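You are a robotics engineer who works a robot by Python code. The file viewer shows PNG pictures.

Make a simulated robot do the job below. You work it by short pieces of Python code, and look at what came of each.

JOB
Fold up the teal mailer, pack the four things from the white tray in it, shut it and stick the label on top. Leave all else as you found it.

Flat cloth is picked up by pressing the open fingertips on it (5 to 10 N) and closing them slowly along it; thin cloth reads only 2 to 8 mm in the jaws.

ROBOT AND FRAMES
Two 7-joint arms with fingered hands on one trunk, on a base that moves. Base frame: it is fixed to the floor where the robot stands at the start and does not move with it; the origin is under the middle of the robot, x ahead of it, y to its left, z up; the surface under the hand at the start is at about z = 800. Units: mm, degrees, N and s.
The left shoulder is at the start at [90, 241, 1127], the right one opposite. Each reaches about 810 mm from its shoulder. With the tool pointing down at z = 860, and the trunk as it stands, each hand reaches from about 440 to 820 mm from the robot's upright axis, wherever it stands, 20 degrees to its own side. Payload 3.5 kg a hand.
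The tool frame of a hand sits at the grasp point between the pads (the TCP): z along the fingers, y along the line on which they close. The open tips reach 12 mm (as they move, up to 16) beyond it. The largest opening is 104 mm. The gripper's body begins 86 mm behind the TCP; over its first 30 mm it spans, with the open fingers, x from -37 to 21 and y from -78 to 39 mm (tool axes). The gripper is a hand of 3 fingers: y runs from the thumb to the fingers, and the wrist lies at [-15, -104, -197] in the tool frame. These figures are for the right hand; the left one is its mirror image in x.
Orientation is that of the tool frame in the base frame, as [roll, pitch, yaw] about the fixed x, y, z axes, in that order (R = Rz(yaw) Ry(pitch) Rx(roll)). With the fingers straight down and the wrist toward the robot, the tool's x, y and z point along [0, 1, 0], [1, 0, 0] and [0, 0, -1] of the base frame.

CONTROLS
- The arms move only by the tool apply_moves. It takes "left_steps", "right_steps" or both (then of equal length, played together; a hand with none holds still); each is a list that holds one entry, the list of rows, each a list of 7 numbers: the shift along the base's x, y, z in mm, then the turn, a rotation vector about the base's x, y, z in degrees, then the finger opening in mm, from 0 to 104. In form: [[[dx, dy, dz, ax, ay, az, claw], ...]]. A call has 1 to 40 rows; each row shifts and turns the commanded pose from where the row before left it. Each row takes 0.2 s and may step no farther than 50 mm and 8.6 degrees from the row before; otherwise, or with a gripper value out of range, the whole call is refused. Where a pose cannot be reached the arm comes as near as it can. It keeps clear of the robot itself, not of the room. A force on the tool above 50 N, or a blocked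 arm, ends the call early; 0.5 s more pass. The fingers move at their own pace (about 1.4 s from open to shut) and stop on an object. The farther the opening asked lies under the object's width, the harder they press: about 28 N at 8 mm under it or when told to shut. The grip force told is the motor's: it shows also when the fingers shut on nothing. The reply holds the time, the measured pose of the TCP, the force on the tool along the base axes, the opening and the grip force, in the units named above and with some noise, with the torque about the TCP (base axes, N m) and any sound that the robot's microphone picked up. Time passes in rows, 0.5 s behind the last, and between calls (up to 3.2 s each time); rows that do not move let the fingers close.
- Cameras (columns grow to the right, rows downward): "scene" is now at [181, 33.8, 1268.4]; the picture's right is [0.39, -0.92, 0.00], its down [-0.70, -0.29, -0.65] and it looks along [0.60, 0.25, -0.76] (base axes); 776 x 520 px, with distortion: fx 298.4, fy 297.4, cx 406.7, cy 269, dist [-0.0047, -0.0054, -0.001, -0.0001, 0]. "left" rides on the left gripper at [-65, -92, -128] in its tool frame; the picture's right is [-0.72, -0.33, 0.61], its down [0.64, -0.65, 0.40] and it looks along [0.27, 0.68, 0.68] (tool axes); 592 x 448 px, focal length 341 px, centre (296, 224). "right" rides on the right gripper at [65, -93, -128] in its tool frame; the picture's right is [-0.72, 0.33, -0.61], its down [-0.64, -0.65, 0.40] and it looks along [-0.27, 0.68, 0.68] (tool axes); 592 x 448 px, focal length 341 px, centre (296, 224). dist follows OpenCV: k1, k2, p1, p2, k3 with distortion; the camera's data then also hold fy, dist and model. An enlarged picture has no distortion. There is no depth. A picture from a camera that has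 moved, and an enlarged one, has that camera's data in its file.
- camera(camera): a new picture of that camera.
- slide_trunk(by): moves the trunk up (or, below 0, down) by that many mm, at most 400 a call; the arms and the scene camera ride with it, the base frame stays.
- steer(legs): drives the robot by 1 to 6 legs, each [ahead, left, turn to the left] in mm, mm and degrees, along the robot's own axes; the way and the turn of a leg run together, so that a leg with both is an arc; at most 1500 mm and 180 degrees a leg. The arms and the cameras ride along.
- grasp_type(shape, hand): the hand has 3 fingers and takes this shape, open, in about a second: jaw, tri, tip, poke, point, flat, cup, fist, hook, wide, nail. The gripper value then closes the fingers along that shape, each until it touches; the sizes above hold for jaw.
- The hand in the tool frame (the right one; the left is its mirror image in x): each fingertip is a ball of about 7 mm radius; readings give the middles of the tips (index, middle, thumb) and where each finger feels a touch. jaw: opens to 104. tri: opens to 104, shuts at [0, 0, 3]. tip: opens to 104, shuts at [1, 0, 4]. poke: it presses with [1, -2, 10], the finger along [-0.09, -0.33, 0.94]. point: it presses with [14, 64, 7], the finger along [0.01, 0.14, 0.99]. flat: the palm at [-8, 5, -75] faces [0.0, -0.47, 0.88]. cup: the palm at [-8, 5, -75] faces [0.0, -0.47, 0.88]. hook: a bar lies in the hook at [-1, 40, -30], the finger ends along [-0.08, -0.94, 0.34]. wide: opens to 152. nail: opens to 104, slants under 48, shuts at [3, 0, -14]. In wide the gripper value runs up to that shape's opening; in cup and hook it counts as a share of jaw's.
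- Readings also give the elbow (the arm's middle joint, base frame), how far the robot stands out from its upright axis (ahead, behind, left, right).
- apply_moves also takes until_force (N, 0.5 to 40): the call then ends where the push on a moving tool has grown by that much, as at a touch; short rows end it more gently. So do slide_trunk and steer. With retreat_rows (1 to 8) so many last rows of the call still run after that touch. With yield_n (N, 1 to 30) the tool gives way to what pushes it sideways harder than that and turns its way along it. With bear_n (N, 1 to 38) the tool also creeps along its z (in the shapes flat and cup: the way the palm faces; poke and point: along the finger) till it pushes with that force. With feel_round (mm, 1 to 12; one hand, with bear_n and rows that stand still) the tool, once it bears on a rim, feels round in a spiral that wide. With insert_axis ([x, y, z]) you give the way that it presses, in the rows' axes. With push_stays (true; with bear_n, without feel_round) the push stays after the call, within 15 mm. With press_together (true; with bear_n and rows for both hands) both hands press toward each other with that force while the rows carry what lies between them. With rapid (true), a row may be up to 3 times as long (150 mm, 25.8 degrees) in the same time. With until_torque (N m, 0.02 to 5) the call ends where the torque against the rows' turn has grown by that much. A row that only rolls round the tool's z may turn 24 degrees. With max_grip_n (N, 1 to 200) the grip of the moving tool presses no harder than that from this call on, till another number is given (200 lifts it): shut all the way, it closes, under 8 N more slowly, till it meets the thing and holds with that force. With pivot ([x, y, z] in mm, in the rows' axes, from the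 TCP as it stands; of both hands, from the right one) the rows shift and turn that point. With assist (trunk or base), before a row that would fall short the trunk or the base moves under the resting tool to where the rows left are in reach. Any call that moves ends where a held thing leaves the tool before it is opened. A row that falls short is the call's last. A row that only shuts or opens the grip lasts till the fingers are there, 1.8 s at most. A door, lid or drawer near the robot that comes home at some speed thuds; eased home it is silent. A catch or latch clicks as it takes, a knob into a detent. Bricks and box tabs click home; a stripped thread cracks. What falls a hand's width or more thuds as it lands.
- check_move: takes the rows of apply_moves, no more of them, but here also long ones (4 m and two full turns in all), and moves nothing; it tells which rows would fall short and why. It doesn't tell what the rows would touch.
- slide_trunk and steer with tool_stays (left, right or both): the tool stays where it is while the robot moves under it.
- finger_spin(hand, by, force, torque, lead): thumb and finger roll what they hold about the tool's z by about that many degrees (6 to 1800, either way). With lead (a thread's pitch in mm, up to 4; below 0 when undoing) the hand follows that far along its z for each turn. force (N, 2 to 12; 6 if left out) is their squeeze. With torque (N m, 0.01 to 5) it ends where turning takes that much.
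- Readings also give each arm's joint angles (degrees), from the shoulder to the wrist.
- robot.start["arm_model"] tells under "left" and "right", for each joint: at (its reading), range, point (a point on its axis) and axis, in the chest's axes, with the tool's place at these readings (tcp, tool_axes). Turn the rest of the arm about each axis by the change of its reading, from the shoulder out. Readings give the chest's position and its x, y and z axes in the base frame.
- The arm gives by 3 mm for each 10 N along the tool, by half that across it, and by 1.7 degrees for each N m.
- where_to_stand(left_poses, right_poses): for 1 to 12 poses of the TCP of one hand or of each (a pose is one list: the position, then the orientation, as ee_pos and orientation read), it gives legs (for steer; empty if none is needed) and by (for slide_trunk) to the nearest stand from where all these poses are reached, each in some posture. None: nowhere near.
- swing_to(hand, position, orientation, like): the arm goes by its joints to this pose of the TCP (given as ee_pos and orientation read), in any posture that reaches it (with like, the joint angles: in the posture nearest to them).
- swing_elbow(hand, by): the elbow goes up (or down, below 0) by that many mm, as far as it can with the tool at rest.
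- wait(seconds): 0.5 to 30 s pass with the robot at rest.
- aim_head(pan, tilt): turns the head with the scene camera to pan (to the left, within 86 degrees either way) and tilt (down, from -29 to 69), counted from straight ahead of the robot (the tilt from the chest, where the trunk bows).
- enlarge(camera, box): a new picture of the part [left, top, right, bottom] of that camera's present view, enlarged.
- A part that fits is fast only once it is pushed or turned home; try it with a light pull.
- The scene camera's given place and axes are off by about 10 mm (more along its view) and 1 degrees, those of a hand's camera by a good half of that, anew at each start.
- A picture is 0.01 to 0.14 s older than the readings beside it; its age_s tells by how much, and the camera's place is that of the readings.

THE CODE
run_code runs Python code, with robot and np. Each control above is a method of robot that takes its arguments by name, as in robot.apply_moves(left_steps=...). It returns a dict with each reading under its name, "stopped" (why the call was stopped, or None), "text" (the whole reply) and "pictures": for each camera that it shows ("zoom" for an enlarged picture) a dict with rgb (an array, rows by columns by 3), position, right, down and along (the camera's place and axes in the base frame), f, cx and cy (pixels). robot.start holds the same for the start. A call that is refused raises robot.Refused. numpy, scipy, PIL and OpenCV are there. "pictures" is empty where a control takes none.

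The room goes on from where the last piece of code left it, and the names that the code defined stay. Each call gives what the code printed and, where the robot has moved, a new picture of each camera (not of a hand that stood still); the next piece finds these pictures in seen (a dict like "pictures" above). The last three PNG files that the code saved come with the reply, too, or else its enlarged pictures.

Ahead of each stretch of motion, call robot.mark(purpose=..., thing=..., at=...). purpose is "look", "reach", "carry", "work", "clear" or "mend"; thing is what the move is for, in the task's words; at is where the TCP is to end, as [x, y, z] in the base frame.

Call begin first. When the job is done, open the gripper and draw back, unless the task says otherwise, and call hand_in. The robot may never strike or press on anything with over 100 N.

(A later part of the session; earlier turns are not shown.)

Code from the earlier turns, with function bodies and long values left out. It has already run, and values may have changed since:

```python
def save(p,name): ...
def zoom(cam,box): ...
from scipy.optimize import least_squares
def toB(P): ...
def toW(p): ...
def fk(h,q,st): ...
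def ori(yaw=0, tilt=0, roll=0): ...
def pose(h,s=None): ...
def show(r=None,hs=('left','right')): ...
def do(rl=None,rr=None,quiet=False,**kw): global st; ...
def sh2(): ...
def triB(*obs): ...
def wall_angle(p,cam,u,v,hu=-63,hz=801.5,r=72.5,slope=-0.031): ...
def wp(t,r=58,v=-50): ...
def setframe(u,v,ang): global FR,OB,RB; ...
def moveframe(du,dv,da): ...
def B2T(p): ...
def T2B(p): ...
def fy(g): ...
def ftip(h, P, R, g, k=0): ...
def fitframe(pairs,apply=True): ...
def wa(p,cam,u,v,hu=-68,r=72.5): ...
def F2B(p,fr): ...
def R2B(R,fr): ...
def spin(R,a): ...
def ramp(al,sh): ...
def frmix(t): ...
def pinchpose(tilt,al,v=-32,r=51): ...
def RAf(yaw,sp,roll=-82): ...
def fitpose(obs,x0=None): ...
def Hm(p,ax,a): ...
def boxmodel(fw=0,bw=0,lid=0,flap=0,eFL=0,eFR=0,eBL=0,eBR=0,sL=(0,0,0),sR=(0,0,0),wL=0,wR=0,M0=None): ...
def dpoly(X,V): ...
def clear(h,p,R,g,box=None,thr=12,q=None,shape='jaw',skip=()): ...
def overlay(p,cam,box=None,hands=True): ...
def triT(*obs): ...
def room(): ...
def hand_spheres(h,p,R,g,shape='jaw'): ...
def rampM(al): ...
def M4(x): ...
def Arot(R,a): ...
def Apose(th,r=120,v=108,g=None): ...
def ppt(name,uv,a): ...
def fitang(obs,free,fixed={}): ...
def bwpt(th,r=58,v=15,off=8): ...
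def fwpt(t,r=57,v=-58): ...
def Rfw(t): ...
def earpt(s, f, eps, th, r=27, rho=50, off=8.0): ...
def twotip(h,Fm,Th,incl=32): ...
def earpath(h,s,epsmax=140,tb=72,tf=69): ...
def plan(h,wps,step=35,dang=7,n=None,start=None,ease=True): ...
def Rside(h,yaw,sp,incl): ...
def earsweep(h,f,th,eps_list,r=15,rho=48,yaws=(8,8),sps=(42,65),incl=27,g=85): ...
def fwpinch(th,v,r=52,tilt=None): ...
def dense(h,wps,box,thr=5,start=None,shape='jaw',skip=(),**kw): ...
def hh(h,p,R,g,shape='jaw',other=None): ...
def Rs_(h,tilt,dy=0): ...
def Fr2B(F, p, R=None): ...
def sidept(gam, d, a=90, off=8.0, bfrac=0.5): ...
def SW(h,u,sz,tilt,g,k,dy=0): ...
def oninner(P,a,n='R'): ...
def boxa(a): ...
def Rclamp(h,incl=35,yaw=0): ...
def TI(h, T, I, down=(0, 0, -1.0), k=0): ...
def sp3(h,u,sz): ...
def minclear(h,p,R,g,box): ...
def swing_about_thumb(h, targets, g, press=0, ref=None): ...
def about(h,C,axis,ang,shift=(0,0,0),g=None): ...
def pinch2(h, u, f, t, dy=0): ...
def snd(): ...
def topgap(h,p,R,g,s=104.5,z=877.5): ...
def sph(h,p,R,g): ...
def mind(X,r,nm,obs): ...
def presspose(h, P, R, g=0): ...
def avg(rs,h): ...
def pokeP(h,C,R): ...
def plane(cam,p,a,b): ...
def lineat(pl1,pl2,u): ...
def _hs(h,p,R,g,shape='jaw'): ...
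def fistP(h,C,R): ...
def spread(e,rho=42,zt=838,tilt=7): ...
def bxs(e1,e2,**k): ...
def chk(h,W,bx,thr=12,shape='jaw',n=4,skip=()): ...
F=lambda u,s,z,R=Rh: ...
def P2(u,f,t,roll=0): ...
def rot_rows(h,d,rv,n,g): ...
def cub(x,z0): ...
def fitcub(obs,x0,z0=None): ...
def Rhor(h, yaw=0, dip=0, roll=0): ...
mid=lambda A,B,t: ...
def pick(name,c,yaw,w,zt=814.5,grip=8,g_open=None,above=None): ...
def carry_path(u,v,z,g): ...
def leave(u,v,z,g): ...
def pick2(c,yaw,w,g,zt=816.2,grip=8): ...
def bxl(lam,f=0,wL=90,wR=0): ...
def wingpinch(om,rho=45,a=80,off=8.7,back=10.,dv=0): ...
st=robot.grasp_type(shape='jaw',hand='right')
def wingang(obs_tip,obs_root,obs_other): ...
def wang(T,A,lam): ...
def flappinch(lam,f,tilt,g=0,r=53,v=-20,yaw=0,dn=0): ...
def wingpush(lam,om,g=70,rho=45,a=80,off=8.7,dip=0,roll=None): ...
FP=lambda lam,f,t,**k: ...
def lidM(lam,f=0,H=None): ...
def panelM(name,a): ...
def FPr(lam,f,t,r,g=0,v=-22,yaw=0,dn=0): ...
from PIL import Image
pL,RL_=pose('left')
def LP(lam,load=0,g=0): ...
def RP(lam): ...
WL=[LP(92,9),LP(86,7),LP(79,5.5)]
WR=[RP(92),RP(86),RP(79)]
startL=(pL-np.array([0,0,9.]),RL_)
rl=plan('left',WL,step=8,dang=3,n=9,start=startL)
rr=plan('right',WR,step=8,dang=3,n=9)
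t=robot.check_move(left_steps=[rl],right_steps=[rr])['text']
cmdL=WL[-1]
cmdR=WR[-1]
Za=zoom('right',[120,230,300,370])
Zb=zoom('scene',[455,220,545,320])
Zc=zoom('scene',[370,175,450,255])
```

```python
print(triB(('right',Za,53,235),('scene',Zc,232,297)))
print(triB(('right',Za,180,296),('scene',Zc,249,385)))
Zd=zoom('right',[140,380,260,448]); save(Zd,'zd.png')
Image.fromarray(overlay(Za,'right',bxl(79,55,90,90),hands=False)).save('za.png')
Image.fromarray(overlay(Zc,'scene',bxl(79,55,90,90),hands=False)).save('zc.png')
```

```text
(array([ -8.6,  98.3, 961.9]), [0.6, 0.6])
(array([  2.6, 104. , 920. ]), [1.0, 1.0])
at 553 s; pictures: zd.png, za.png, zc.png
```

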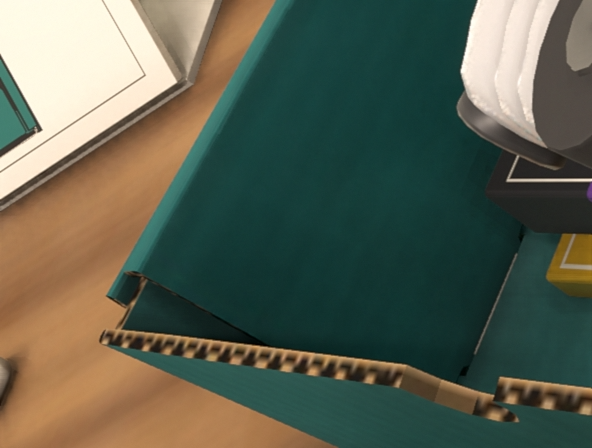

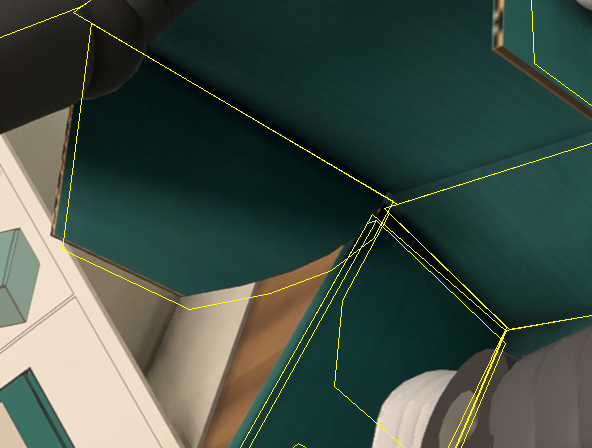

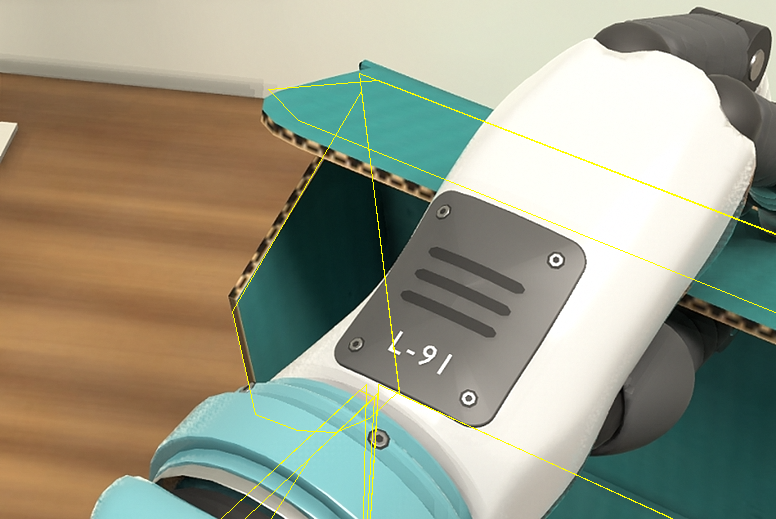

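```python
WL=[LP(72,4),LP(65,2.5),LP(58,1.5)]; WR=[RP(72),RP(65),RP(58)]
rl=plan('left',WL,step=8,dang=3,n=9,start=cmdL[:2]); rr=plan('right',WR,step=8,dang=3,n=9,start=cmdR[:2])
t=robot.check_move(left_steps=[rl],right_steps=[rr])['text']; print(t[:60])
assert 'every row is in reach' in t
robot.mark(purpose='work',thing='the lid of the teal mailer',at=toW(WL[-1][0]).round().tolist())
do(rl,rr); snd(); cmdL=WL[-1]; cmdR=WR[-1]
print(LP(58)[0])
Za=zoom('right',[100,200,340,400]); save(Za,'za.png')
Zb=zoom('scene',[435,230,545,360]); save(Zb,'zb.png')
Zc=zoom('scene',[350,170,550,370]); Image.fromarray(overlay(Zc,'scene',bxl(58,55,90,90),hands=False)).save('zc.png')
```

```text
every row is in reach
left fingertips at the last pose, as n
left tcp [ -7.9 -22.9 986.6] z [0.95, -0.01, -0.3] y [0.3, -0.0, 0.95] F [1.  0.5 3.1] w 0.0 g 11.8 tips [[-2.2, -29.5, 990.6], [-2.7, -13.0, 991.8], [-7.3, -22.8, 978.7]]
right tcp [ -50.5 -106.7  919. ] z [0.04, 0.97, -0.25] y [0.99, -0.0, 0.14] F [-1.5 -2.2  0.2] w 68.8 g 0.0 tips [[-9.4, -101.2, 930.2], [-7.7, -105.4, 912.8], [-93.6, -104.3, 911.9]]
  > left_touch: [[-5.9, 0.6, 4.9], [11.2, 0.5, 4.2], [0.7, -3.6, 2.1]]
  > right_touch: [[9.3, 45.0, 10.4], -, -]
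  > left joints allow a turn about the tool's z of: [150.0, -130.0]
  > right joints allow a turn about the tool's z of: [10.0, -280.0]
SOUND: []
[-10.6 -23.5 986.9]
at 555 s; pictures: scene, right, left, za.png, zb.png, zc.png
```

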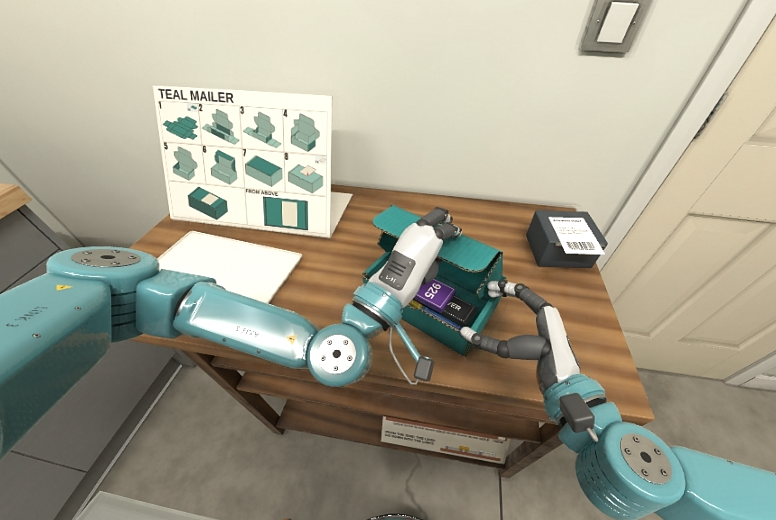

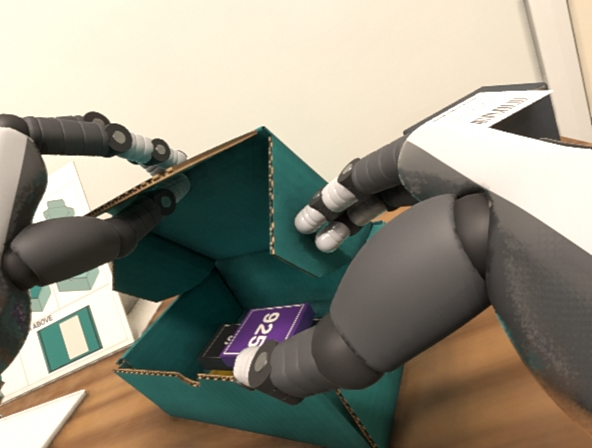

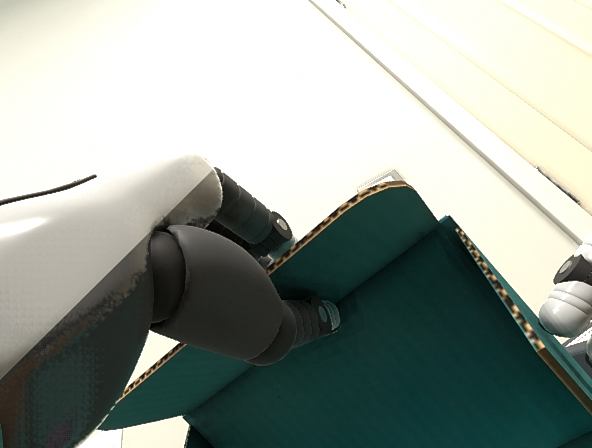

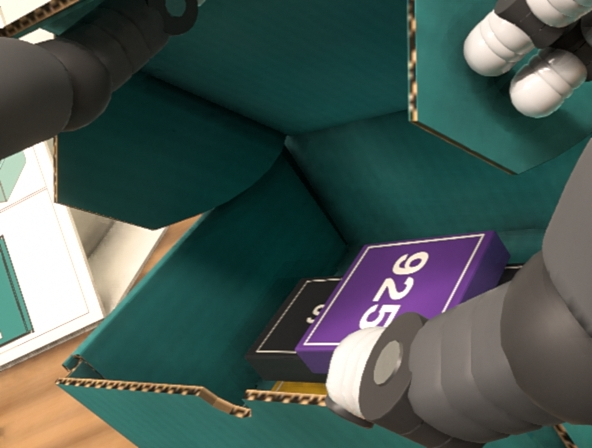

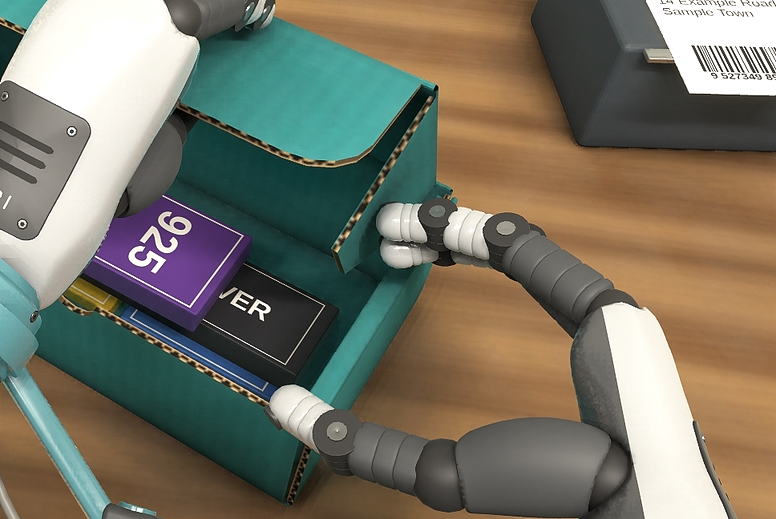

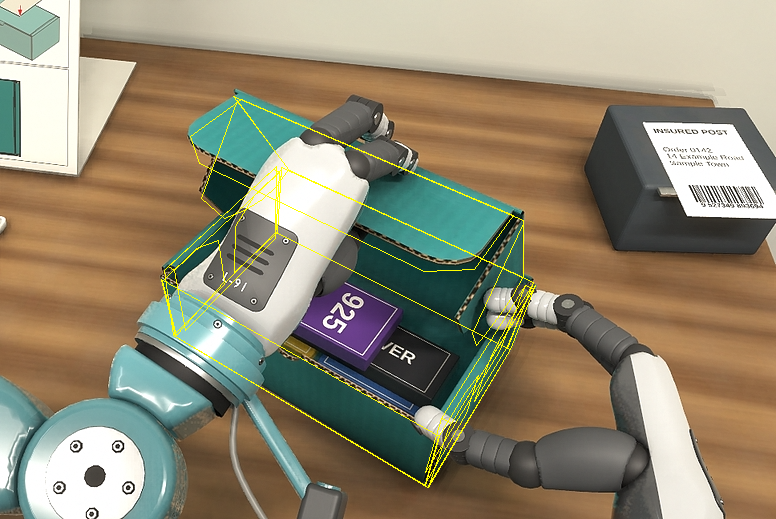

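```python
def corner(lam,f,a=100,r=35,v=-55,dip=35,gapT=0,gapF=0,yaw=0):
    L,Fp=lidM(lam,f); Pf=L(a,v,-8.7-gapF); Pt=Fp(r,v,-8.7-gapT)
    def mk(x):
        R=Rhor('right',yaw,dip,x[0]); g=x[1]; p=ftip('right',Pf,R,g,1); return p,R,g
    def res(x):
        p,R,g=mk(x); T=p+R@np.array([0,-fy(g)-0.6,2.7]); return (T-Pt)[[0,2]]
    s=least_squares(res,[0,50]); return mk(s.x),s.x.round(1)
for dip in (25,40):
  print('dip',dip)
  for l,f,gt,r in ((48,58,8,45),(40,70,0,38),(33,95,0,35),(29,102,0,34),(22,102,0,32)):
    w,x=corner(l,f,r=r,gapT=gt,dip=dip); print(l,f,w[0].round(1),x,clear('right',*w,bxl(l,f,90,90),thr=8), hh('right',*w,other=LP(48)) if l==48 else '')
```

```text
dip 25
48 58 [-22.9 -54.  973.4] [10.4 60.7] {'lid:mid0': 3} (21, 'thumb0', 'idx2')
40 70 [-31.6 -54.  952.4] [-9.2 48.6] {'lid:mid0': 3, 'flap:thumb0': 1} 
33 95 [-36.  -54.  933.1] [-30.3  39.7] {'lid:mid0': 3, 'flap:thumb0': 0} 
29 102 [-38.2 -54.  924.4] [-38.1  36.8] {'lid:mid0': 3, 'flap:thumb0': 0} 
22 102 [-43.1 -54.  911.7] [-43.8  35.4] {'lid:mid0': 3, 'flap:thumb0': -1} 
dip 40
48 58 [-22.8 -51.  973.3] [11.3 60.8] {'lid:mid0': 3} (20, 'thumb0', 'idx2')
40 70 [-31.5 -51.  952.4] [-8.1 48.8] {'lid:mid0': 3, 'flap:thumb0': 1} 
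33 95 [-35.8 -51.  933.2] [-28.9  40. ] {'lid:mid0': 3, 'flap:thumb0': 0} 
29 102 [-38.  -51.  924.5] [-36.7  37. ] {'lid:mid0': 3, 'flap:thumb0': 0} 
22 102 [-42.9 -51.  911.7] [-42.3  35.6] {'lid:mid0': 3, 'flap:thumb0': -1}
at 555 s; pictures: none, as the robot has not moved
```

```python
A_=95; V_=-60; DIP=32
CN=lambda l,f,r=35,gT=0,gF=0,a=None: corner(l,f,a=A_ if a is None else a,r=r,v=V_,dip=DIP,gapT=gT,gapF=gF)
w3,x3=CN(48,56,48,14,8); w4,x4=CN(48,56,48,9,0); print(w3[0],x3,w4[0],x4)
WR=[(np.array([-47,-127,940.]),Rhor('right',0,20,-3),69),(np.array([-22,-116,988.]),Rhor('right',0,28,9),68),(w3[0]+[0,-12,3],w3[1],w3[2]),w4]
print(dense('right',WR,bxl(48,56,90,90),thr=8)); print(dense('right',WR[:2],bxl(58,56,90,90),thr=8))
for w in WR: print(hh('right',*w,other=LP(48)),hh('right',*w,other=LP(58)))
later=[CN(40,70,38)[0],CN(33,95)[0],CN(29,102,34)[0],CN(22,102,32)[0]]
rr=plan('right',WR+later,step=25,dang=7,ease=False); print(len(rr))
print(robot.check_move(right_steps=[rr])['text'][:600])
print(robot.check_move(left_steps=[plan('left',[LP(53),LP(48)],step=10)])['text'][:200])
```

```text
[-19.7 -57.6 977.7] [12.7 74.7] [-22.2 -57.6 972.6] [14.  68.6]
{'wingR:idx': (2, [-50.0, -113.0, 923.0]), 'wingR:mid': (6, [-50.0, -113.0, 923.0]), 'lid:mid': (3, [-22.0, -58.0, 973.0])}
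{'wingR:idx': (1, [-50.0, -112.0, 923.0]), 'wingR:mid': (5, [-50.0, -112.0, 923.0])}
(76, 'thumb0', 'cam0') (58, 'thumb0', 'cam0')
(69, 'thumb0', 'idx2') (70, 'thumb0', 'thumb3')
(27, 'thumb0', 'idx2') (26, 'thumb0', 'thumb3')
(23, 'thumb0', 'idx2') (13, 'thumb0', 'thumb2')
14
right hand would fall short: row 1, 2, 3, 6 (row 1: joint 4 at its end (1 is at the shoulder); short by 12.0 mm and 3.0 degrees; another posture of the arm reaches the last pose; with assist the robot looks for a place from which the rows are in reach)
right fingertips at the last pose, as now bent (base frame): [[526.0, 203.0, 939.0], [527.0, 190.0, 928.0], [472.0, 238.0, 883.0]]
every row is in reach
left fingertips at the last pose, as now bent (base frame): [[527.0, 230.0, 974.0], [537.0, 244.0, 975.0], [527.0, 237.0, 962.0]]
at 555 s; pictures: scene
```

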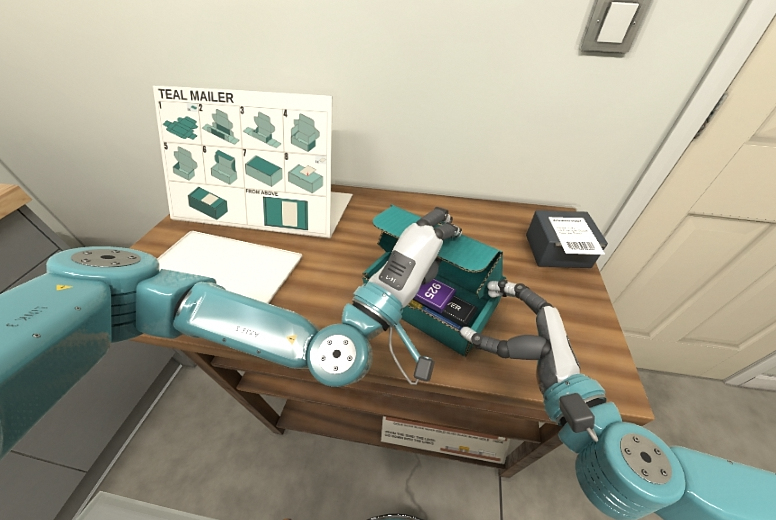

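```python
print(st['right_joint angles'], [j['range'] for j in robot.start['arm_model']['right']['joints']] if 'joints' in robot.start['arm_model']['right'] else robot.start['arm_model']['right'].keys())
for YW in (-6,-12):
    CN=lambda l,f,r=35,gT=0,gF=0,a=None,yw=None: corner(l,f,a=A_ if a is None else a,r=r,v=V_,dip=DIP,gapT=gT,gapF=gF,yaw=YW if yw is None else yw)
    w3,x3=CN(48,56,48,14,8); w4,x4=CN(48,56,48,9,0); print(w3[0],x3,w4[0],x4)
    WR=[(np.array([-44,-126,940.]),Rhor('right',YW*0.6,17,-3),69),(np.array([-20,-116,988.]),Rhor('right',YW,26,9),68),(w3[0]+[0,-12,3],w3[1],w3[2]),w4]
    later=[CN(40,70,38,yw=YW/2)[0],CN(33,95,yw=0)[0],CN(29,102,34,yw=0)[0],CN(22,102,32,yw=0)[0]]
    rr=plan('right',WR+later,step=20,dang=7,ease=False); print(len(rr))
    print(robot.check_move(right_steps=[rr])['text'][:300])
```

```text
[41.3, 53.8, -77.6, 140.0, 138.4, 57.2, -21.2] dict_keys(['at', 'range', 'point', 'axis', 'slides', 'tcp', 'tool_axes'])
[-19.7 -62.2 977.8] [12.7 74.7] [-22.2 -61.9 972.6] [14.  68.5]
15
right hand would fall short: row 2, 3, 4 (row 2: joint 4 at its end (1 is at the shoulder); short by 19.0 mm and 5.0 degrees; another posture of the arm reaches the last pose; with assist the robot looks for a place from which the rows are in reach)
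right fingertips at the last pose, as now bent (ba
[-19.7 -67.  977.8] [12.7 75.7] [-22.2 -66.4 972.6] [14.  69.4]
15
right hand would fall short: row 2, 3, 6 (row 2: joint 4 at its end (1 is at the shoulder); short by 10.0 mm and 3.0 degrees; another posture of the arm reaches the last pose; with assist the robot looks for a place from which the rows are in reach)
right fingertips at the last pose, as now bent (ba
at 555 s; pictures: scene
```

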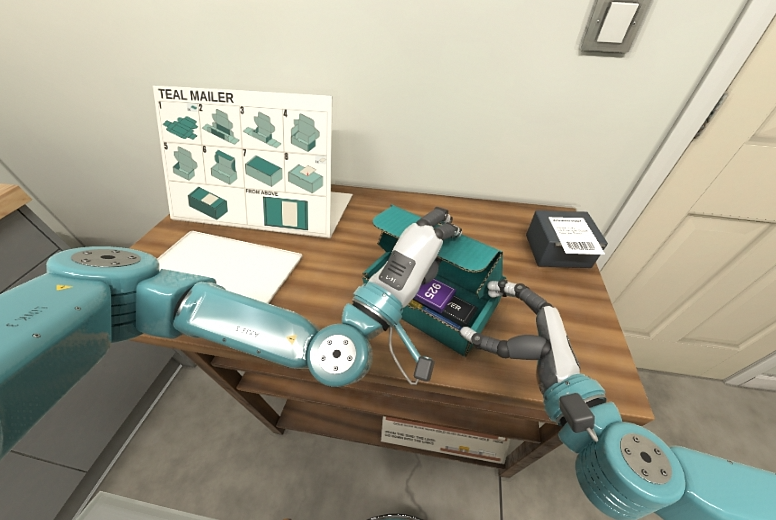

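```python
J=toB(fk('right',np.array(st['right_joint angles']),st)[2]); print(J.round())
SH=J[1]; pR,RR=pose('right'); wr=RR.T@(J[5]-pR); print(wr, np.linalg.norm(J[5]-SH), robot.start['arm_model']['right']['range'])
wd=lambda w:(round(float(np.linalg.norm(w[0]+w[1]@wr-SH))),(w[0]+w[1]@wr).round().tolist())
for YW in (0,-12,-20,-28):
    print('yaw',YW)
    CN=lambda l,f,r=35,gT=0,gF=0,a=None,yw=None: corner(l,f,a=A_ if a is None else a,r=r,v=V_,dip=DIP,gapT=gT,gapF=gF,yaw=YW if yw is None else yw)
    WR=[(np.array([-44,-126,940.]),Rhor('right',YW*0.6,17,-3),69),(np.array([-20,-116,988.]),Rhor('right',YW,26,9),68),CN(48,56,48,9,0)[0],CN(40,70,38)[0],CN(33,95)[0],CN(29,102,34)[0],CN(22,102,32)[0]]
    print([wd(w) for w in WR])
```

```text
[[-316. -355. 1125.]
 [-287. -416. 1125.]
 [-231. -469. 1079.]
 [ -92. -573.  955.]
 [-102. -482.  935.]
 [-159. -301.  939.]
 [-125. -259.  932.]]
[ -15.9 -104.4 -197.5] 253.33979258810635 [[-66.0, 170.0], [-23.0, 147.0], [-147.0, 147.0], [2.0, 144.0], [-164.0, 164.0], [-115.0, 115.0], [-172.0, 172.0]]
yaw 0
[(223, [-151.0, -320.0, 977.0]), (215, [-112.0, -301.0, 1076.0]), (263, [-102.0, -233.0, 1086.0]), (251, [-142.0, -233.0, 1032.0]), (268, [-167.0, -233.0, 970.0]), (281, [-173.0, -233.0, 944.0]), (296, [-179.0, -233.0, 918.0])]
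yaw -12
[(234, [-125.0, -331.0, 978.0]), (243, [-72.0, -318.0, 1069.0]), (276, [-64.0, -260.0, 1077.0]), (258, [-103.0, -258.0, 1035.0]), (262, [-132.0, -257.0, 986.0]), (269, [-140.0, -257.0, 965.0]), (279, [-148.0, -257.0, 942.0])]
yaw -20
[(244, [-108.0, -337.0, 979.0]), (267, [-43.0, -325.0, 1065.0]), (293, [-37.0, -274.0, 1070.0]), (270, [-76.0, -271.0, 1038.0]), (265, [-107.0, -269.0, 998.0]), (268, [-117.0, -268.0, 980.0]), (274, [-127.0, -268.0, 959.0])]
yaw -28
[(255, [-90.0, -341.0, 980.0]), (294, [-14.0, -328.0, 1060.0]), (313, [-10.0, -284.0, 1063.0]), (288, [-48.0, -280.0, 1041.0]), (273, [-81.0, -277.0, 1010.0]), (272, [-93.0, -276.0, 995.0]), (274, [-104.0, -276.0, 977.0])]
at 555 s; pictures: none, as the robot has not moved
```

```python
CN=lambda l,f,r=35,gT=0,gF=0,a=None,yw=-14: corner(l,f,a=A_ if a is None else a,r=r,v=V_+5,dip=DIP,gapT=gT,gapF=gF,yaw=yw)
w3,x3=CN(48,56,48,14,8,yw=-18); w4,x4=CN(48,56,48,9,0,yw=-16); print(w3[0],x3,w4[0],x4)
WR=[(np.array([-34,-128,938.]),Rhor('right',-16,17,-4),69),(np.array([-17,-124,984.]),Rhor('right',-22,26,9),70),(w3[0]+[1,-14,3],w3[1],w3[2]),w4]
print([wd(w) for w in WR])
print(dense('right',WR,bxl(48,56,90,93),thr=8)); print(dense('right',WR[:2],bxl(58,56,90,93),thr=8))
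for w in WR: print(hh('right',*w,other=LP(48)),hh('right',*w,other=LP(58)))
LT=((40,70,38,-16),(33,95,35,-14),(29,102,34,-12),(22,102,32,-10))
later=[CN(l,f,r,yw=y)[0] for l,f,r,y in LT]
for (l,f,r,y),w in zip(LT,later): print(l,clear('right',*w,bxl(l,f,90,90),thr=10))
rr=plan('right',WR+later,step=20,dang=7,ease=False); print(len(rr))
print(robot.check_move(right_steps=[rr])['text'][:300])
```

```text
[-19.7 -67.  977.8] [12.7 77.8] [-22.2 -64.4 972.6] [14.  70.6]
[(262, [-84.0, -343.0, 977.0]), (275, [-33.0, -334.0, 1060.0]), (283, [-43.0, -281.0, 1080.0]), (286, [-51.0, -262.0, 1074.0])]
{'wingR:idx': (0, [-47.0, -112.0, 922.0]), 'wingR:mid': (5, [-47.0, -112.0, 922.0]), 'lid:idx': (5, [-33.0, -128.0, 939.0]), 'lid:mid': (3, [-22.0, -64.0, 973.0])}
{'wingR:idx': (1, [-47.0, -112.0, 922.0]), 'wingR:mid': (5, [-47.0, -112.0, 922.0]), 'lid:idx': (2, [-22.0, -127.0, 965.0]), 'lid:mid': (5, [-19.0, -125.0, 977.0])}
(79, 'idx0', 'idx0') (76, 'thumb0', 'cam0')
(71, 'idx0', 'idx0') (64, 'idx0', 'idx0')
(42, 'idx0', 'idx0') (32, 'idx0', 'idx0')
(31, 'idx0', 'idx0') (23, 'idx0', 'thumb0')
40 {'lid:mid0': 3, 'flap:thumb0': 1}
33 {'lid:idx0': 9, 'lid:mid0': 3, 'flap:thumb0': 0}
29 {'lid:idx0': 8, 'lid:mid0': 3, 'flap:thumb0': 0}
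22 {'lid:idx0': 9, 'lid:mid0': 3, 'flap:thumb0': -1}
16
right hand would fall short: row 7 (row 7: joint 3, 5 at its end (1 is at the shoulder); short by 23.0 mm and 4.0 degrees; another posture of the arm reaches the last pose; with assist the robot looks for a place from which the rows are in reach)
right fingertips at the last pose, as now bent (base
at 555 s; pictures: scene
```

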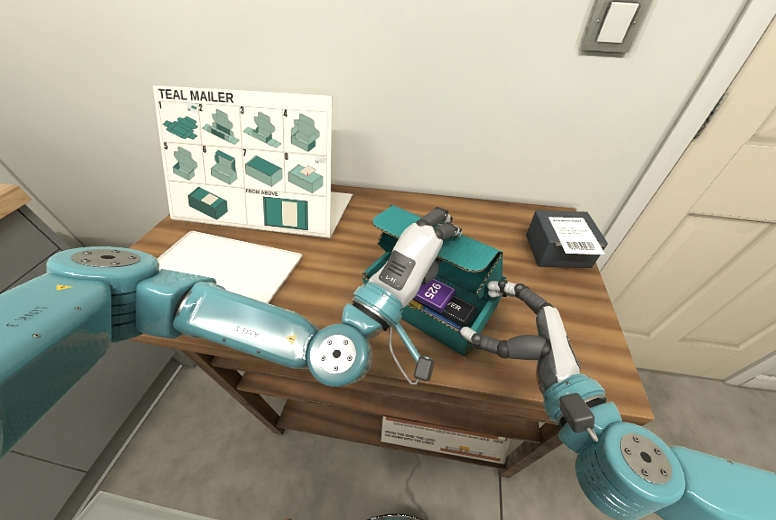

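```python
def LP(lam,load=0,g=0):
    tilt=np.interp(lam,[44,58,80,98],[77,73,62,49.5]); f=np.interp(lam,[44,58,80,98],[45,50,55,58])
    p,R,g=FPr(lam,f,tilt,12,g=g,v=-23.5)
    e=np.array([-np.cos(np.radians(lam)),0,np.sin(np.radians(lam))])
    return (p-load*e,R,g)
print(LP(44)[0],clear('left',*LP(44),bxl(44,48,90,90),thr=25), clear('left',LP(44)[0]+[-30,0,0],LP(44)[1],24,bxl(44,48,90,90),thr=20))
for DIP,A_,yw in ((22,100,-10),(22,100,-4),(26,104,-8)):
    CN=lambda l,f,r=35,gT=0,gF=0,a=None,yw=-14: corner(l,f,a=A_ if a is None else a,r=r,v=V_+3,dip=DIP,gapT=gT,gapF=gF,yaw=yw)
    w3,x3=CN(44,50,48,12,8,yw=yw-5); w4,x4=CN(44,50,48,6,0,yw=yw); print(w3[0],x3,w4[0],x4)
    WR=[(np.array([-36,-134,936.]),Rhor('right',-15,14,-4),69),(np.array([-24,-130,976.]),Rhor('right',-20,17,4),70),(w3[0]+[1,-16,3],w3[1],w3[2]),w4]
    print([wd(w)[0] for w in WR])
    LT=((38,70,38,yw),(33,95,35,yw),(29,102,34,yw),(22,102,32,yw))
    later=[CN(l,f,r,yw=y)[0] for l,f,r,y in LT]; print([wd(w)[0] for w in later])
    for (l,f,r,y),w in zip(LT[-2:],later[-2:]): print(l,clear('right',*w,bxl(l,f,90,90),thr=10))
    rr=plan('right',WR+later,step=16,dang=5,ease=False); print(len(rr))
    print(robot.check_move(right_steps=[rr])['text'][:200])
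```

```text
[-35.2 -23.5 965.1] {'lid:idx0': 5, 'lid:mid0': 4, 'lid:thumb0': 6, 'flap:idx0': 2, 'flap:mid0': 1, 'flap:thumb0': -4} {'flap:idx0': 15, 'flap:mid0': 15, 'flap:thumb0': 6}
[-27.3 -67.8 974.4] [ 8.7 71.6] [-29.8 -63.4 968.5] [ 9.2 64. ]
[264, 265, 263, 262]
[264, 282, 294, 307]
29 {'lid:idx0': 8, 'lid:mid0': 3, 'flap:thumb0': 0}
22 {'lid:idx0': 8, 'lid:mid0': 3, 'flap:thumb0': -1}
21
every row is in reach
right fingertips at the last pose, as now bent (base frame): [[522.0, 210.0, 943.0], [527.0, 198.0, 932.0], [466.0, 230.0, 881.0]]
[-27.4 -63.2 974.4] [ 8.7 70. ] [-29.9 -59.3 968.5] [ 9.2 63.3]
[264, 265, 250, 253]
[260, 285, 300, 316]
29 {'lid:idx0': 9, 'lid:mid0': 3, 'flap:thumb0': 0}
22 {'front:thumb1': 9, 'lid:idx0': 9, 'lid:mid0': 3, 'flap:thumb0': -1}
21
right hand would fall short: row 10 (row 10: joint 3, 5 at its end (1 is at the shoulder); short by 19.0 mm and 4.0 degrees; another posture of the arm reaches the last pose; with assist the robot loo
[-29.  -65.  975.9] [ 7.2 67.2] [-31.5 -61.  970. ] [ 7.7 60. ]
[264, 265, 255, 256]
[256, 277, 291, 306]
29 {'lid:idx0': 7, 'lid:mid0': 3, 'flap:idx0': 10, 'flap:thumb0': 0}
22 {'front:thumb1': 10, 'lid:idx0': 7, 'lid:mid0': 3, 'flap:thumb0': -1}
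22
right hand would fall short: row 10 (row 10: joint 3, 5 at its end (1 is at the shoulder); short by 18.0 mm and 4.0 degrees; another posture of the arm reaches the last pose; with assist the robot loo
at 555 s; pictures: scene
```

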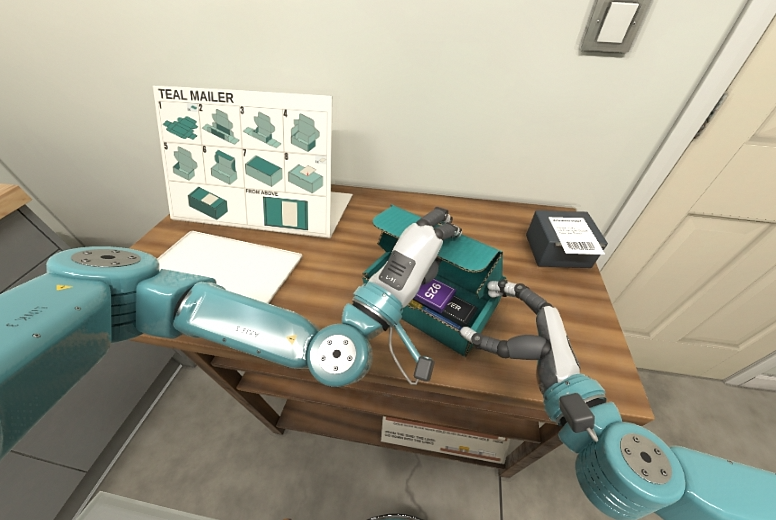

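```python
DIP,A_,yw=22,100,-12
CN=lambda l,f,r=35,gT=0,gF=0,a=None,yw=-12: corner(l,f,a=A_ if a is None else a,r=r,v=V_+3,dip=DIP,gapT=gT,gapF=gF,yaw=yw)
w3,x3=CN(44,50,48,12,8,yw=-16); w4,x4=CN(44,50,48,5,0,yw=-12)
WR=[(np.array([-36,-134,936.]),Rhor('right',-15,14,-4),69),(np.array([-24,-130,976.]),Rhor('right',-20,17,4),70),(w3[0]+[1,-16,3],w3[1],w3[2]),w4]
print(dense('right',WR,bxl(44,50,90,93),thr=8)); print(dense('right',WR[:2],bxl(52,52,90,93),thr=8))
print([hh('right',*w,other=LP(44)) for w in WR])
rr=plan('right',WR,step=16,dang=5); n=len(rr)
WL=[LP(51,0.5),LP(44,0.5)]
rl=plan('left',WL,step=8,dang=3,n=7,start=cmdL[:2]); rl+= [[0,0,0,0,0,0,0.]]*(n-len(rl))
t=robot.check_move(left_steps=[rl],right_steps=[rr])['text']; print(n,t[:160])
assert 'would fall short' not in t
robot.mark(purpose='work',thing='the lid of the teal mailer',at=toW(w4[0]).round().tolist())
do(rl,rr); snd(); cmdL=WL[-1]; cmdR=WR[-1]
Zc=zoom('scene',[350,170,550,370]); Image.fromarray(overlay(Zc,'scene',bxl(44,50,90,90),hands=False)).save('zc.png')
```

```text
{'lid:idx': (8, [-48.0, -113.0, 921.0]), 'wingR:idx': (1, [-48.0, -113.0, 921.0]), 'wingR:mid': (6, [-48.0, -113.0, 921.0]), 'lid:mid': (3, [-30.0, -65.0, 968.0]), 'flap:thu': (7, [-30.0, -65.0, 968.0])}
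{'wingR:idx': (2, [-48.0, -114.0, 921.0]), 'wingR:mid': (6, [-48.0, -114.0, 921.0])}
[(85, 'idx0', 'idx0'), (79, 'idx0', 'idx0'), (44, 'idx0', 'idx0'), (30, 'idx0', 'idx0')]
12 every row is in reach
left fingertips at the last pose, as now bent (base frame): [[524.0, 233.0, 968.0], [534.0, 247.0, 969.0], [524.0, 240.0, 956.0]]
right fi
left tcp [-34.2 -22.2 966. ] z [0.97, -0.0, -0.23] y [0.23, 0.0, 0.97] F [-2.9  1.5  4.9] w 0.0 g 12.2 tips [[-29.4, -29.2, 969.9], [-29.5, -12.2, 971.5], [-33.1, -22.1, 958.1]]
right tcp [-31.7 -66.6 968.2] z [-0.25, 0.9, -0.34] y [0.97, 0.21, -0.15] F [-0.2  0.1  0. ] w 62.1 g 0.1 tips [[5.1, -53.2, 967.2], [4.5, -58.8, 950.7], [-70.5, -72.4, 973.2]]
  > left_touch: [[-6.3, 0.8, 4.8], [10.5, 1.2, 4.8], [-1.1, -2.9, 0.9]]
  > right_touch: [-, -, [-7.2, -38.0, 6.1]]
  > left joints allow a turn about the tool's z of: [180.0, -140.0]
  > right joints allow a turn about the tool's z of: [0.0, -280.0]
SOUND: []
at 558 s; pictures: scene, right, left, zc.png
```

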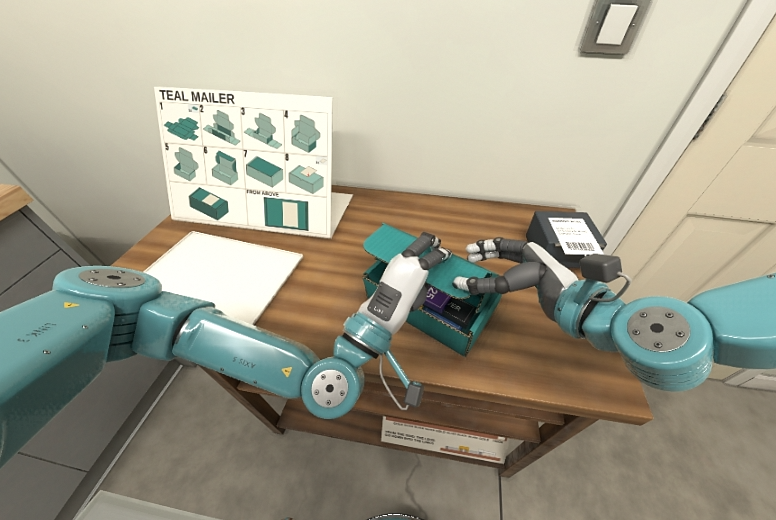

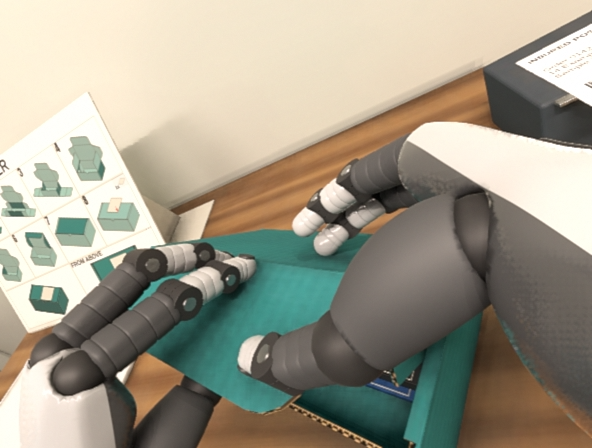

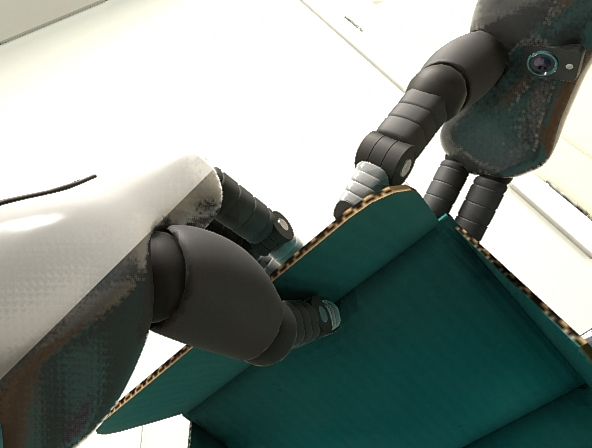

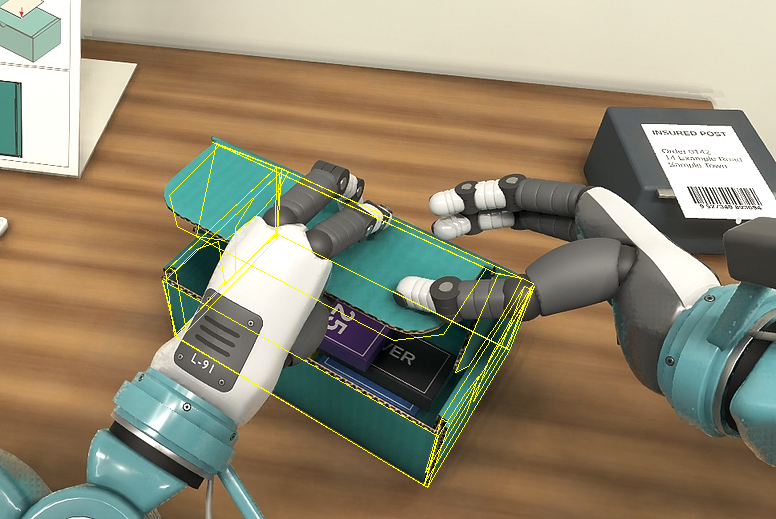

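```python
pL,RL_=pose('left')
WL=[(pL+[-3,0,-1],RL_,20),(pL+[-45,2,-8],RL_,26),(pL+[-92,10,-12],ori(0,73),28),(np.array([-150,75,962.]),ori(0,58),28),(np.array([-135,160,965.]),ori(0,40),28)]
print(dense('left',WL,bxl(45,58,90,90),thr=12))
rl=plan('left',WL,step=28,dang=6,start=cmdL[:2]); print(len(rl),[r[6] for r in rl])
t=robot.check_move(left_steps=[rl])['text']; print(t[:160]); assert 'would fall short' not in t
robot.mark(purpose='clear',thing="the lid's flap",at=toW(WL[-1][0]).round().tolist())
do(rl,None); show(st,('right',)); snd()
Zc=zoom('scene',[350,170,550,370]); Image.fromarray(overlay(Zc,'scene',bxl(44,60,90,90),hands=False)).save('zc.png')
```

```text
{'lid:idx': (9, [-36.0, -22.0, 965.0]), 'lid:mid': (8, [-36.0, -22.0, 965.0]), 'flap:idx': (7, [-36.0, -22.0, 965.0]), 'flap:mid': (7, [-36.0, -22.0, 965.0]), 'flap:thu': (-4, [-36.0, -22.0, 965.0])}
14 [7.107731218920014, 14.712729193880698, 21.05551761686654, 24.21454181822257, 26.516913808749756, 27.651480781655174, 28.0, 28.0, 28.0, 28.0, 28.0, 28.0, 28.0, 28.0]
left hand would fall short: row 8, 9, 10, 11, 12, 13, 14 (row 8: joint 4 at its end (1 is at the shoulder); short by 17.0 mm and 3.0 degrees; another posture of
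Traceback (most recent call last):
  File "code318", line 5, in <module>
    t=robot.check_move(left_steps=[rl])['text']; print(t[:160]); assert 'would fall short' not in t
                                                                        ^^^^^^^^^^^^^^^^^^^^^^^^^^^
AssertionError
at 558 s; pictures: scene
```

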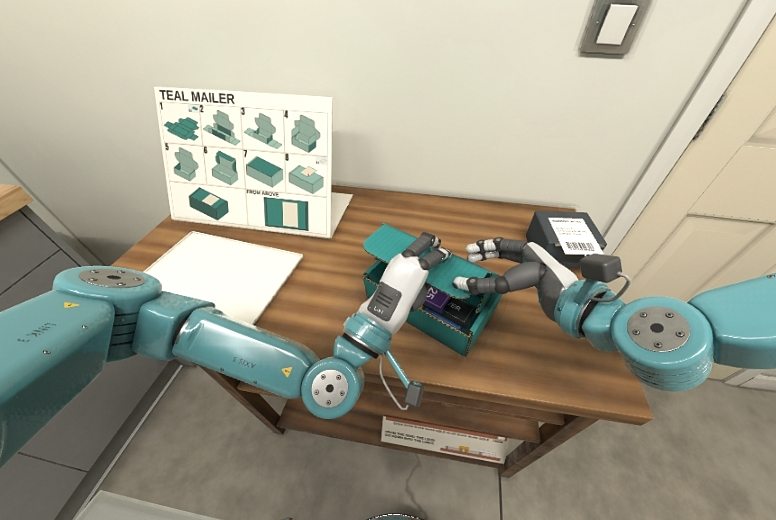

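```python
JL=toB(fk('left',np.array(st['left_joint angles']),st)[2]); SHL=JL[1]; wl=RL_.T@(JL[5]-pL); print(SHL,wl,np.linalg.norm(JL[5]-SHL),st['left_joint angles'])
wdL=lambda w:(round(float(np.linalg.norm(w[0]+w[1]@wl-SHL))),(w[0]+w[1]@wl).round().tolist())
for W_ in ([(pL+[-3,0,-1],RL_,20),(pL+[-45,2,-8],RL_,26),(pL+[-82,8,-12],ori(-8,73),28),(np.array([-128,60,956.]),ori(-30,62),28),(np.array([-115,150,950.]),ori(-55,45),28)],):
    print([wdL(w) for w in W_]); print(dense('left',W_,bxl(45,58,90,90),thr=15))
    rl=plan('left',W_,step=28,dang=6,start=cmdL[:2]); t=robot.check_move(left_steps=[rl])['text']; print(len(rl),t[:200])
```

```text
[-498.7   14.3 1128.1] [  12.9 -103.9 -196.7] 331.5382001191787 [70.1, 32.7, -105.8, 122.1, -67.7, -77.7, 108.4]
[(330, [-253.0, -9.0, 910.0]), (305, [-295.0, -7.0, 903.0]), (274, [-331.0, 29.0, 912.0]), (303, [-314.0, 182.0, 957.0]), (433, [-226.0, 332.0, 1016.0])]
{'lid:idx': (9, [-36.0, -22.0, 965.0]), 'lid:mid': (8, [-36.0, -22.0, 965.0]), 'lid:thu': (13, [-36.0, -22.0, 965.0]), 'flap:idx': (7, [-36.0, -22.0, 965.0]), 'flap:mid': (7, [-36.0, -22.0, 965.0]), 'flap:thu': (-4, [-36.0, -22.0, 965.0])}
17 every row is in reach
left fingertips at the last pose, as now bent (base frame): [[558.0, 421.0, 950.0], [576.0, 421.0, 952.0], [565.0, 431.0, 942.0]]
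at 558 s; pictures: scene
```

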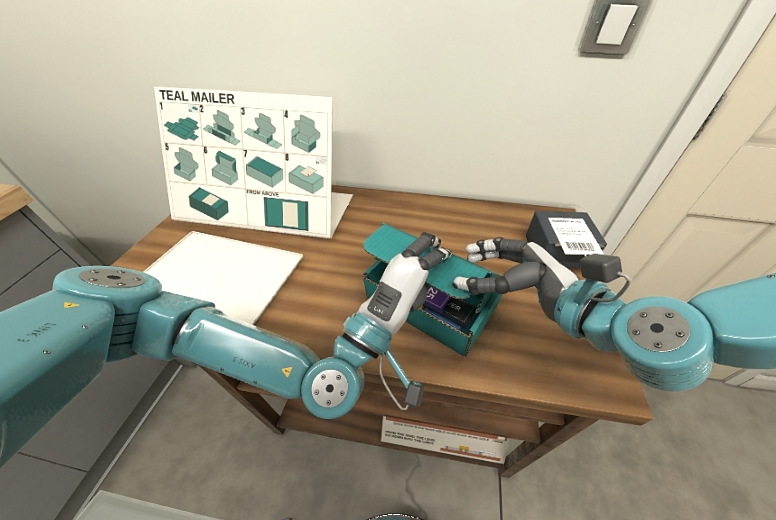

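```python
WL=[(pL+[-2,0,-1],RL_,22),(pL+[-45,2,-8],RL_,27),(pL+[-82,8,-12],ori(-8,73),28),(np.array([-128,60,956.]),ori(-30,58),28),(np.array([-115,140,950.]),ori(-50,34),28)]
rl=plan('left',WL,step=28,dang=7,start=cmdL[:2]); t=robot.check_move(left_steps=[rl])['text']; print(len(rl),t[:60]); assert 'would fall short' not in t
robot.mark(purpose='clear',thing="the lid's flap",at=toW(WL[-1][0]).round().tolist())
do(rl,None); show(st,('right',)); snd()
Zc=zoom('scene',[350,170,550,370]); Image.fromarray(overlay(Zc,'scene',bxl(44,60,90,90),hands=False)).save('zc.png')
```

```text
16 every row is in reach
left fingertips at the last pose, as n
left tcp [-112.6  141.7  949.7] z [0.35, -0.42, -0.84] y [0.53, -0.64, 0.55] F [ 0.5  0.3 -0.1] w 27.3 g 0.0 tips [[-104.0, 123.4, 957.5], [-91.8, 134.0, 958.3], [-122.7, 154.5, 935.0]]
  > right_touch: [-, [-16.5, 37.1, 11.4], -]
  > left joints allow a turn about the tool's z of: [310.0, -30.0]
right tcp [-30.9 -65.6 970. ] z [-0.25, 0.9, -0.35] y [0.97, 0.21, -0.15] F [ 1.5 -0.2  1.2] w 63.2 g 0.1 tips [[5.8, -52.2, 969.0], [5.3, -57.8, 952.5], [-70.7, -72.1, 975.0]]
  > right_touch: [-, [-16.5, 37.1, 11.4], -]
  > left joints allow a turn about the tool's z of: [310.0, -30.0]
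SOUND: []
at 564 s; pictures: scene, left, zc.png
```

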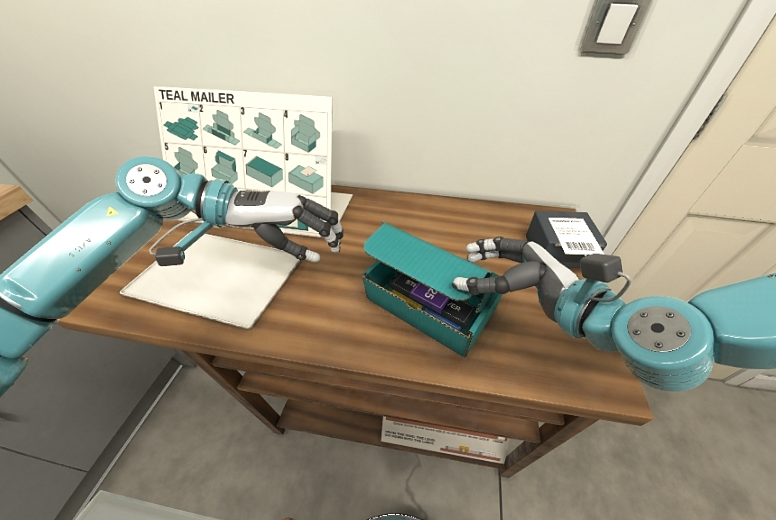

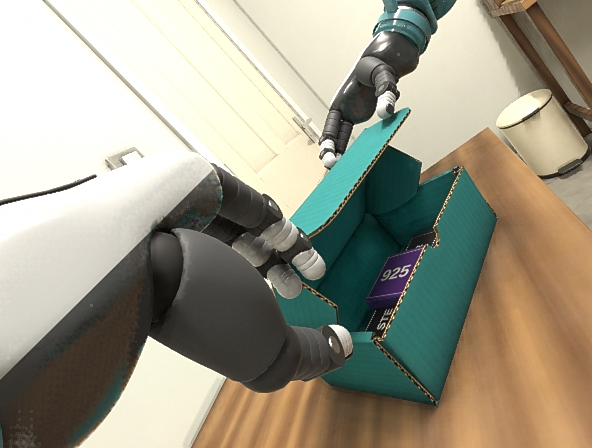

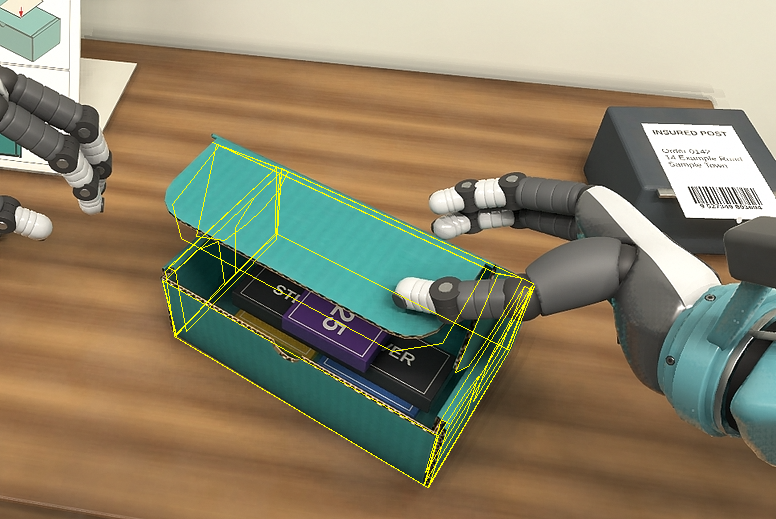

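```python
WR=[CN(40,60,49)[0],CN(36,78,46,yw=-11)[0],CN(33,98,44,yw=-10)[0]]
print([(w[0].round(1),round(w[2],1)) for w in WR])
rr=plan('right',WR,step=8,dang=4,start=cmdR[:2]); t=robot.check_move(right_steps=[rr])['text']; print(len(rr),t[:160]); assert 'would fall short' not in t
robot.mark(purpose='work',thing="the lid's flap",at=toW(WR[-1][0]).round().tolist())
do(None,rr); snd(); cmdR=WR[-1]
Zc=zoom('scene',[350,200,550,370]); Image.fromarray(overlay(Zc,'scene',bxl(33,98,90,90),hands=False)).save('zc.png')
Zl=zoom('left',[250,100,520,420]); Image.fromarray(overlay(Zl,'left',bxl(33,98,90,90),hands=False)).save('zl.png')
```

```text
[(array([-36.9, -64.5, 953.9]), np.float64(61.6)), (array([-39.2, -63.2, 939.6]), np.float64(54.4)), (array([-37.6, -61.9, 928.1]), np.float64(46.1))]
14 every row is in reach
right fingertips at the last pose, as now bent (base frame): [[526.0, 205.0, 954.0], [530.0, 194.0, 942.0], [469.0, 227.0, 903.0]]
right tcp [-38.7 -62.  928. ] z [0.1, 0.91, -0.4] y [0.79, 0.17, 0.59] F [-0.5 -0.2  2.6] w 46.7 g 0.1 tips [[-19.0, -50.6, 948.4], [-8.8, -57.3, 935.8], [-64.0, -64.2, 908.8]]
  > right_touch: [-, [-13.0, 23.9, 5.2], [-5.1, -31.0, 5.6]]
  > right joints allow a turn about the tool's z of: [30.0, -200.0]
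SOUND: []
at 567 s; pictures: scene, right, zc.png, zl.png
```

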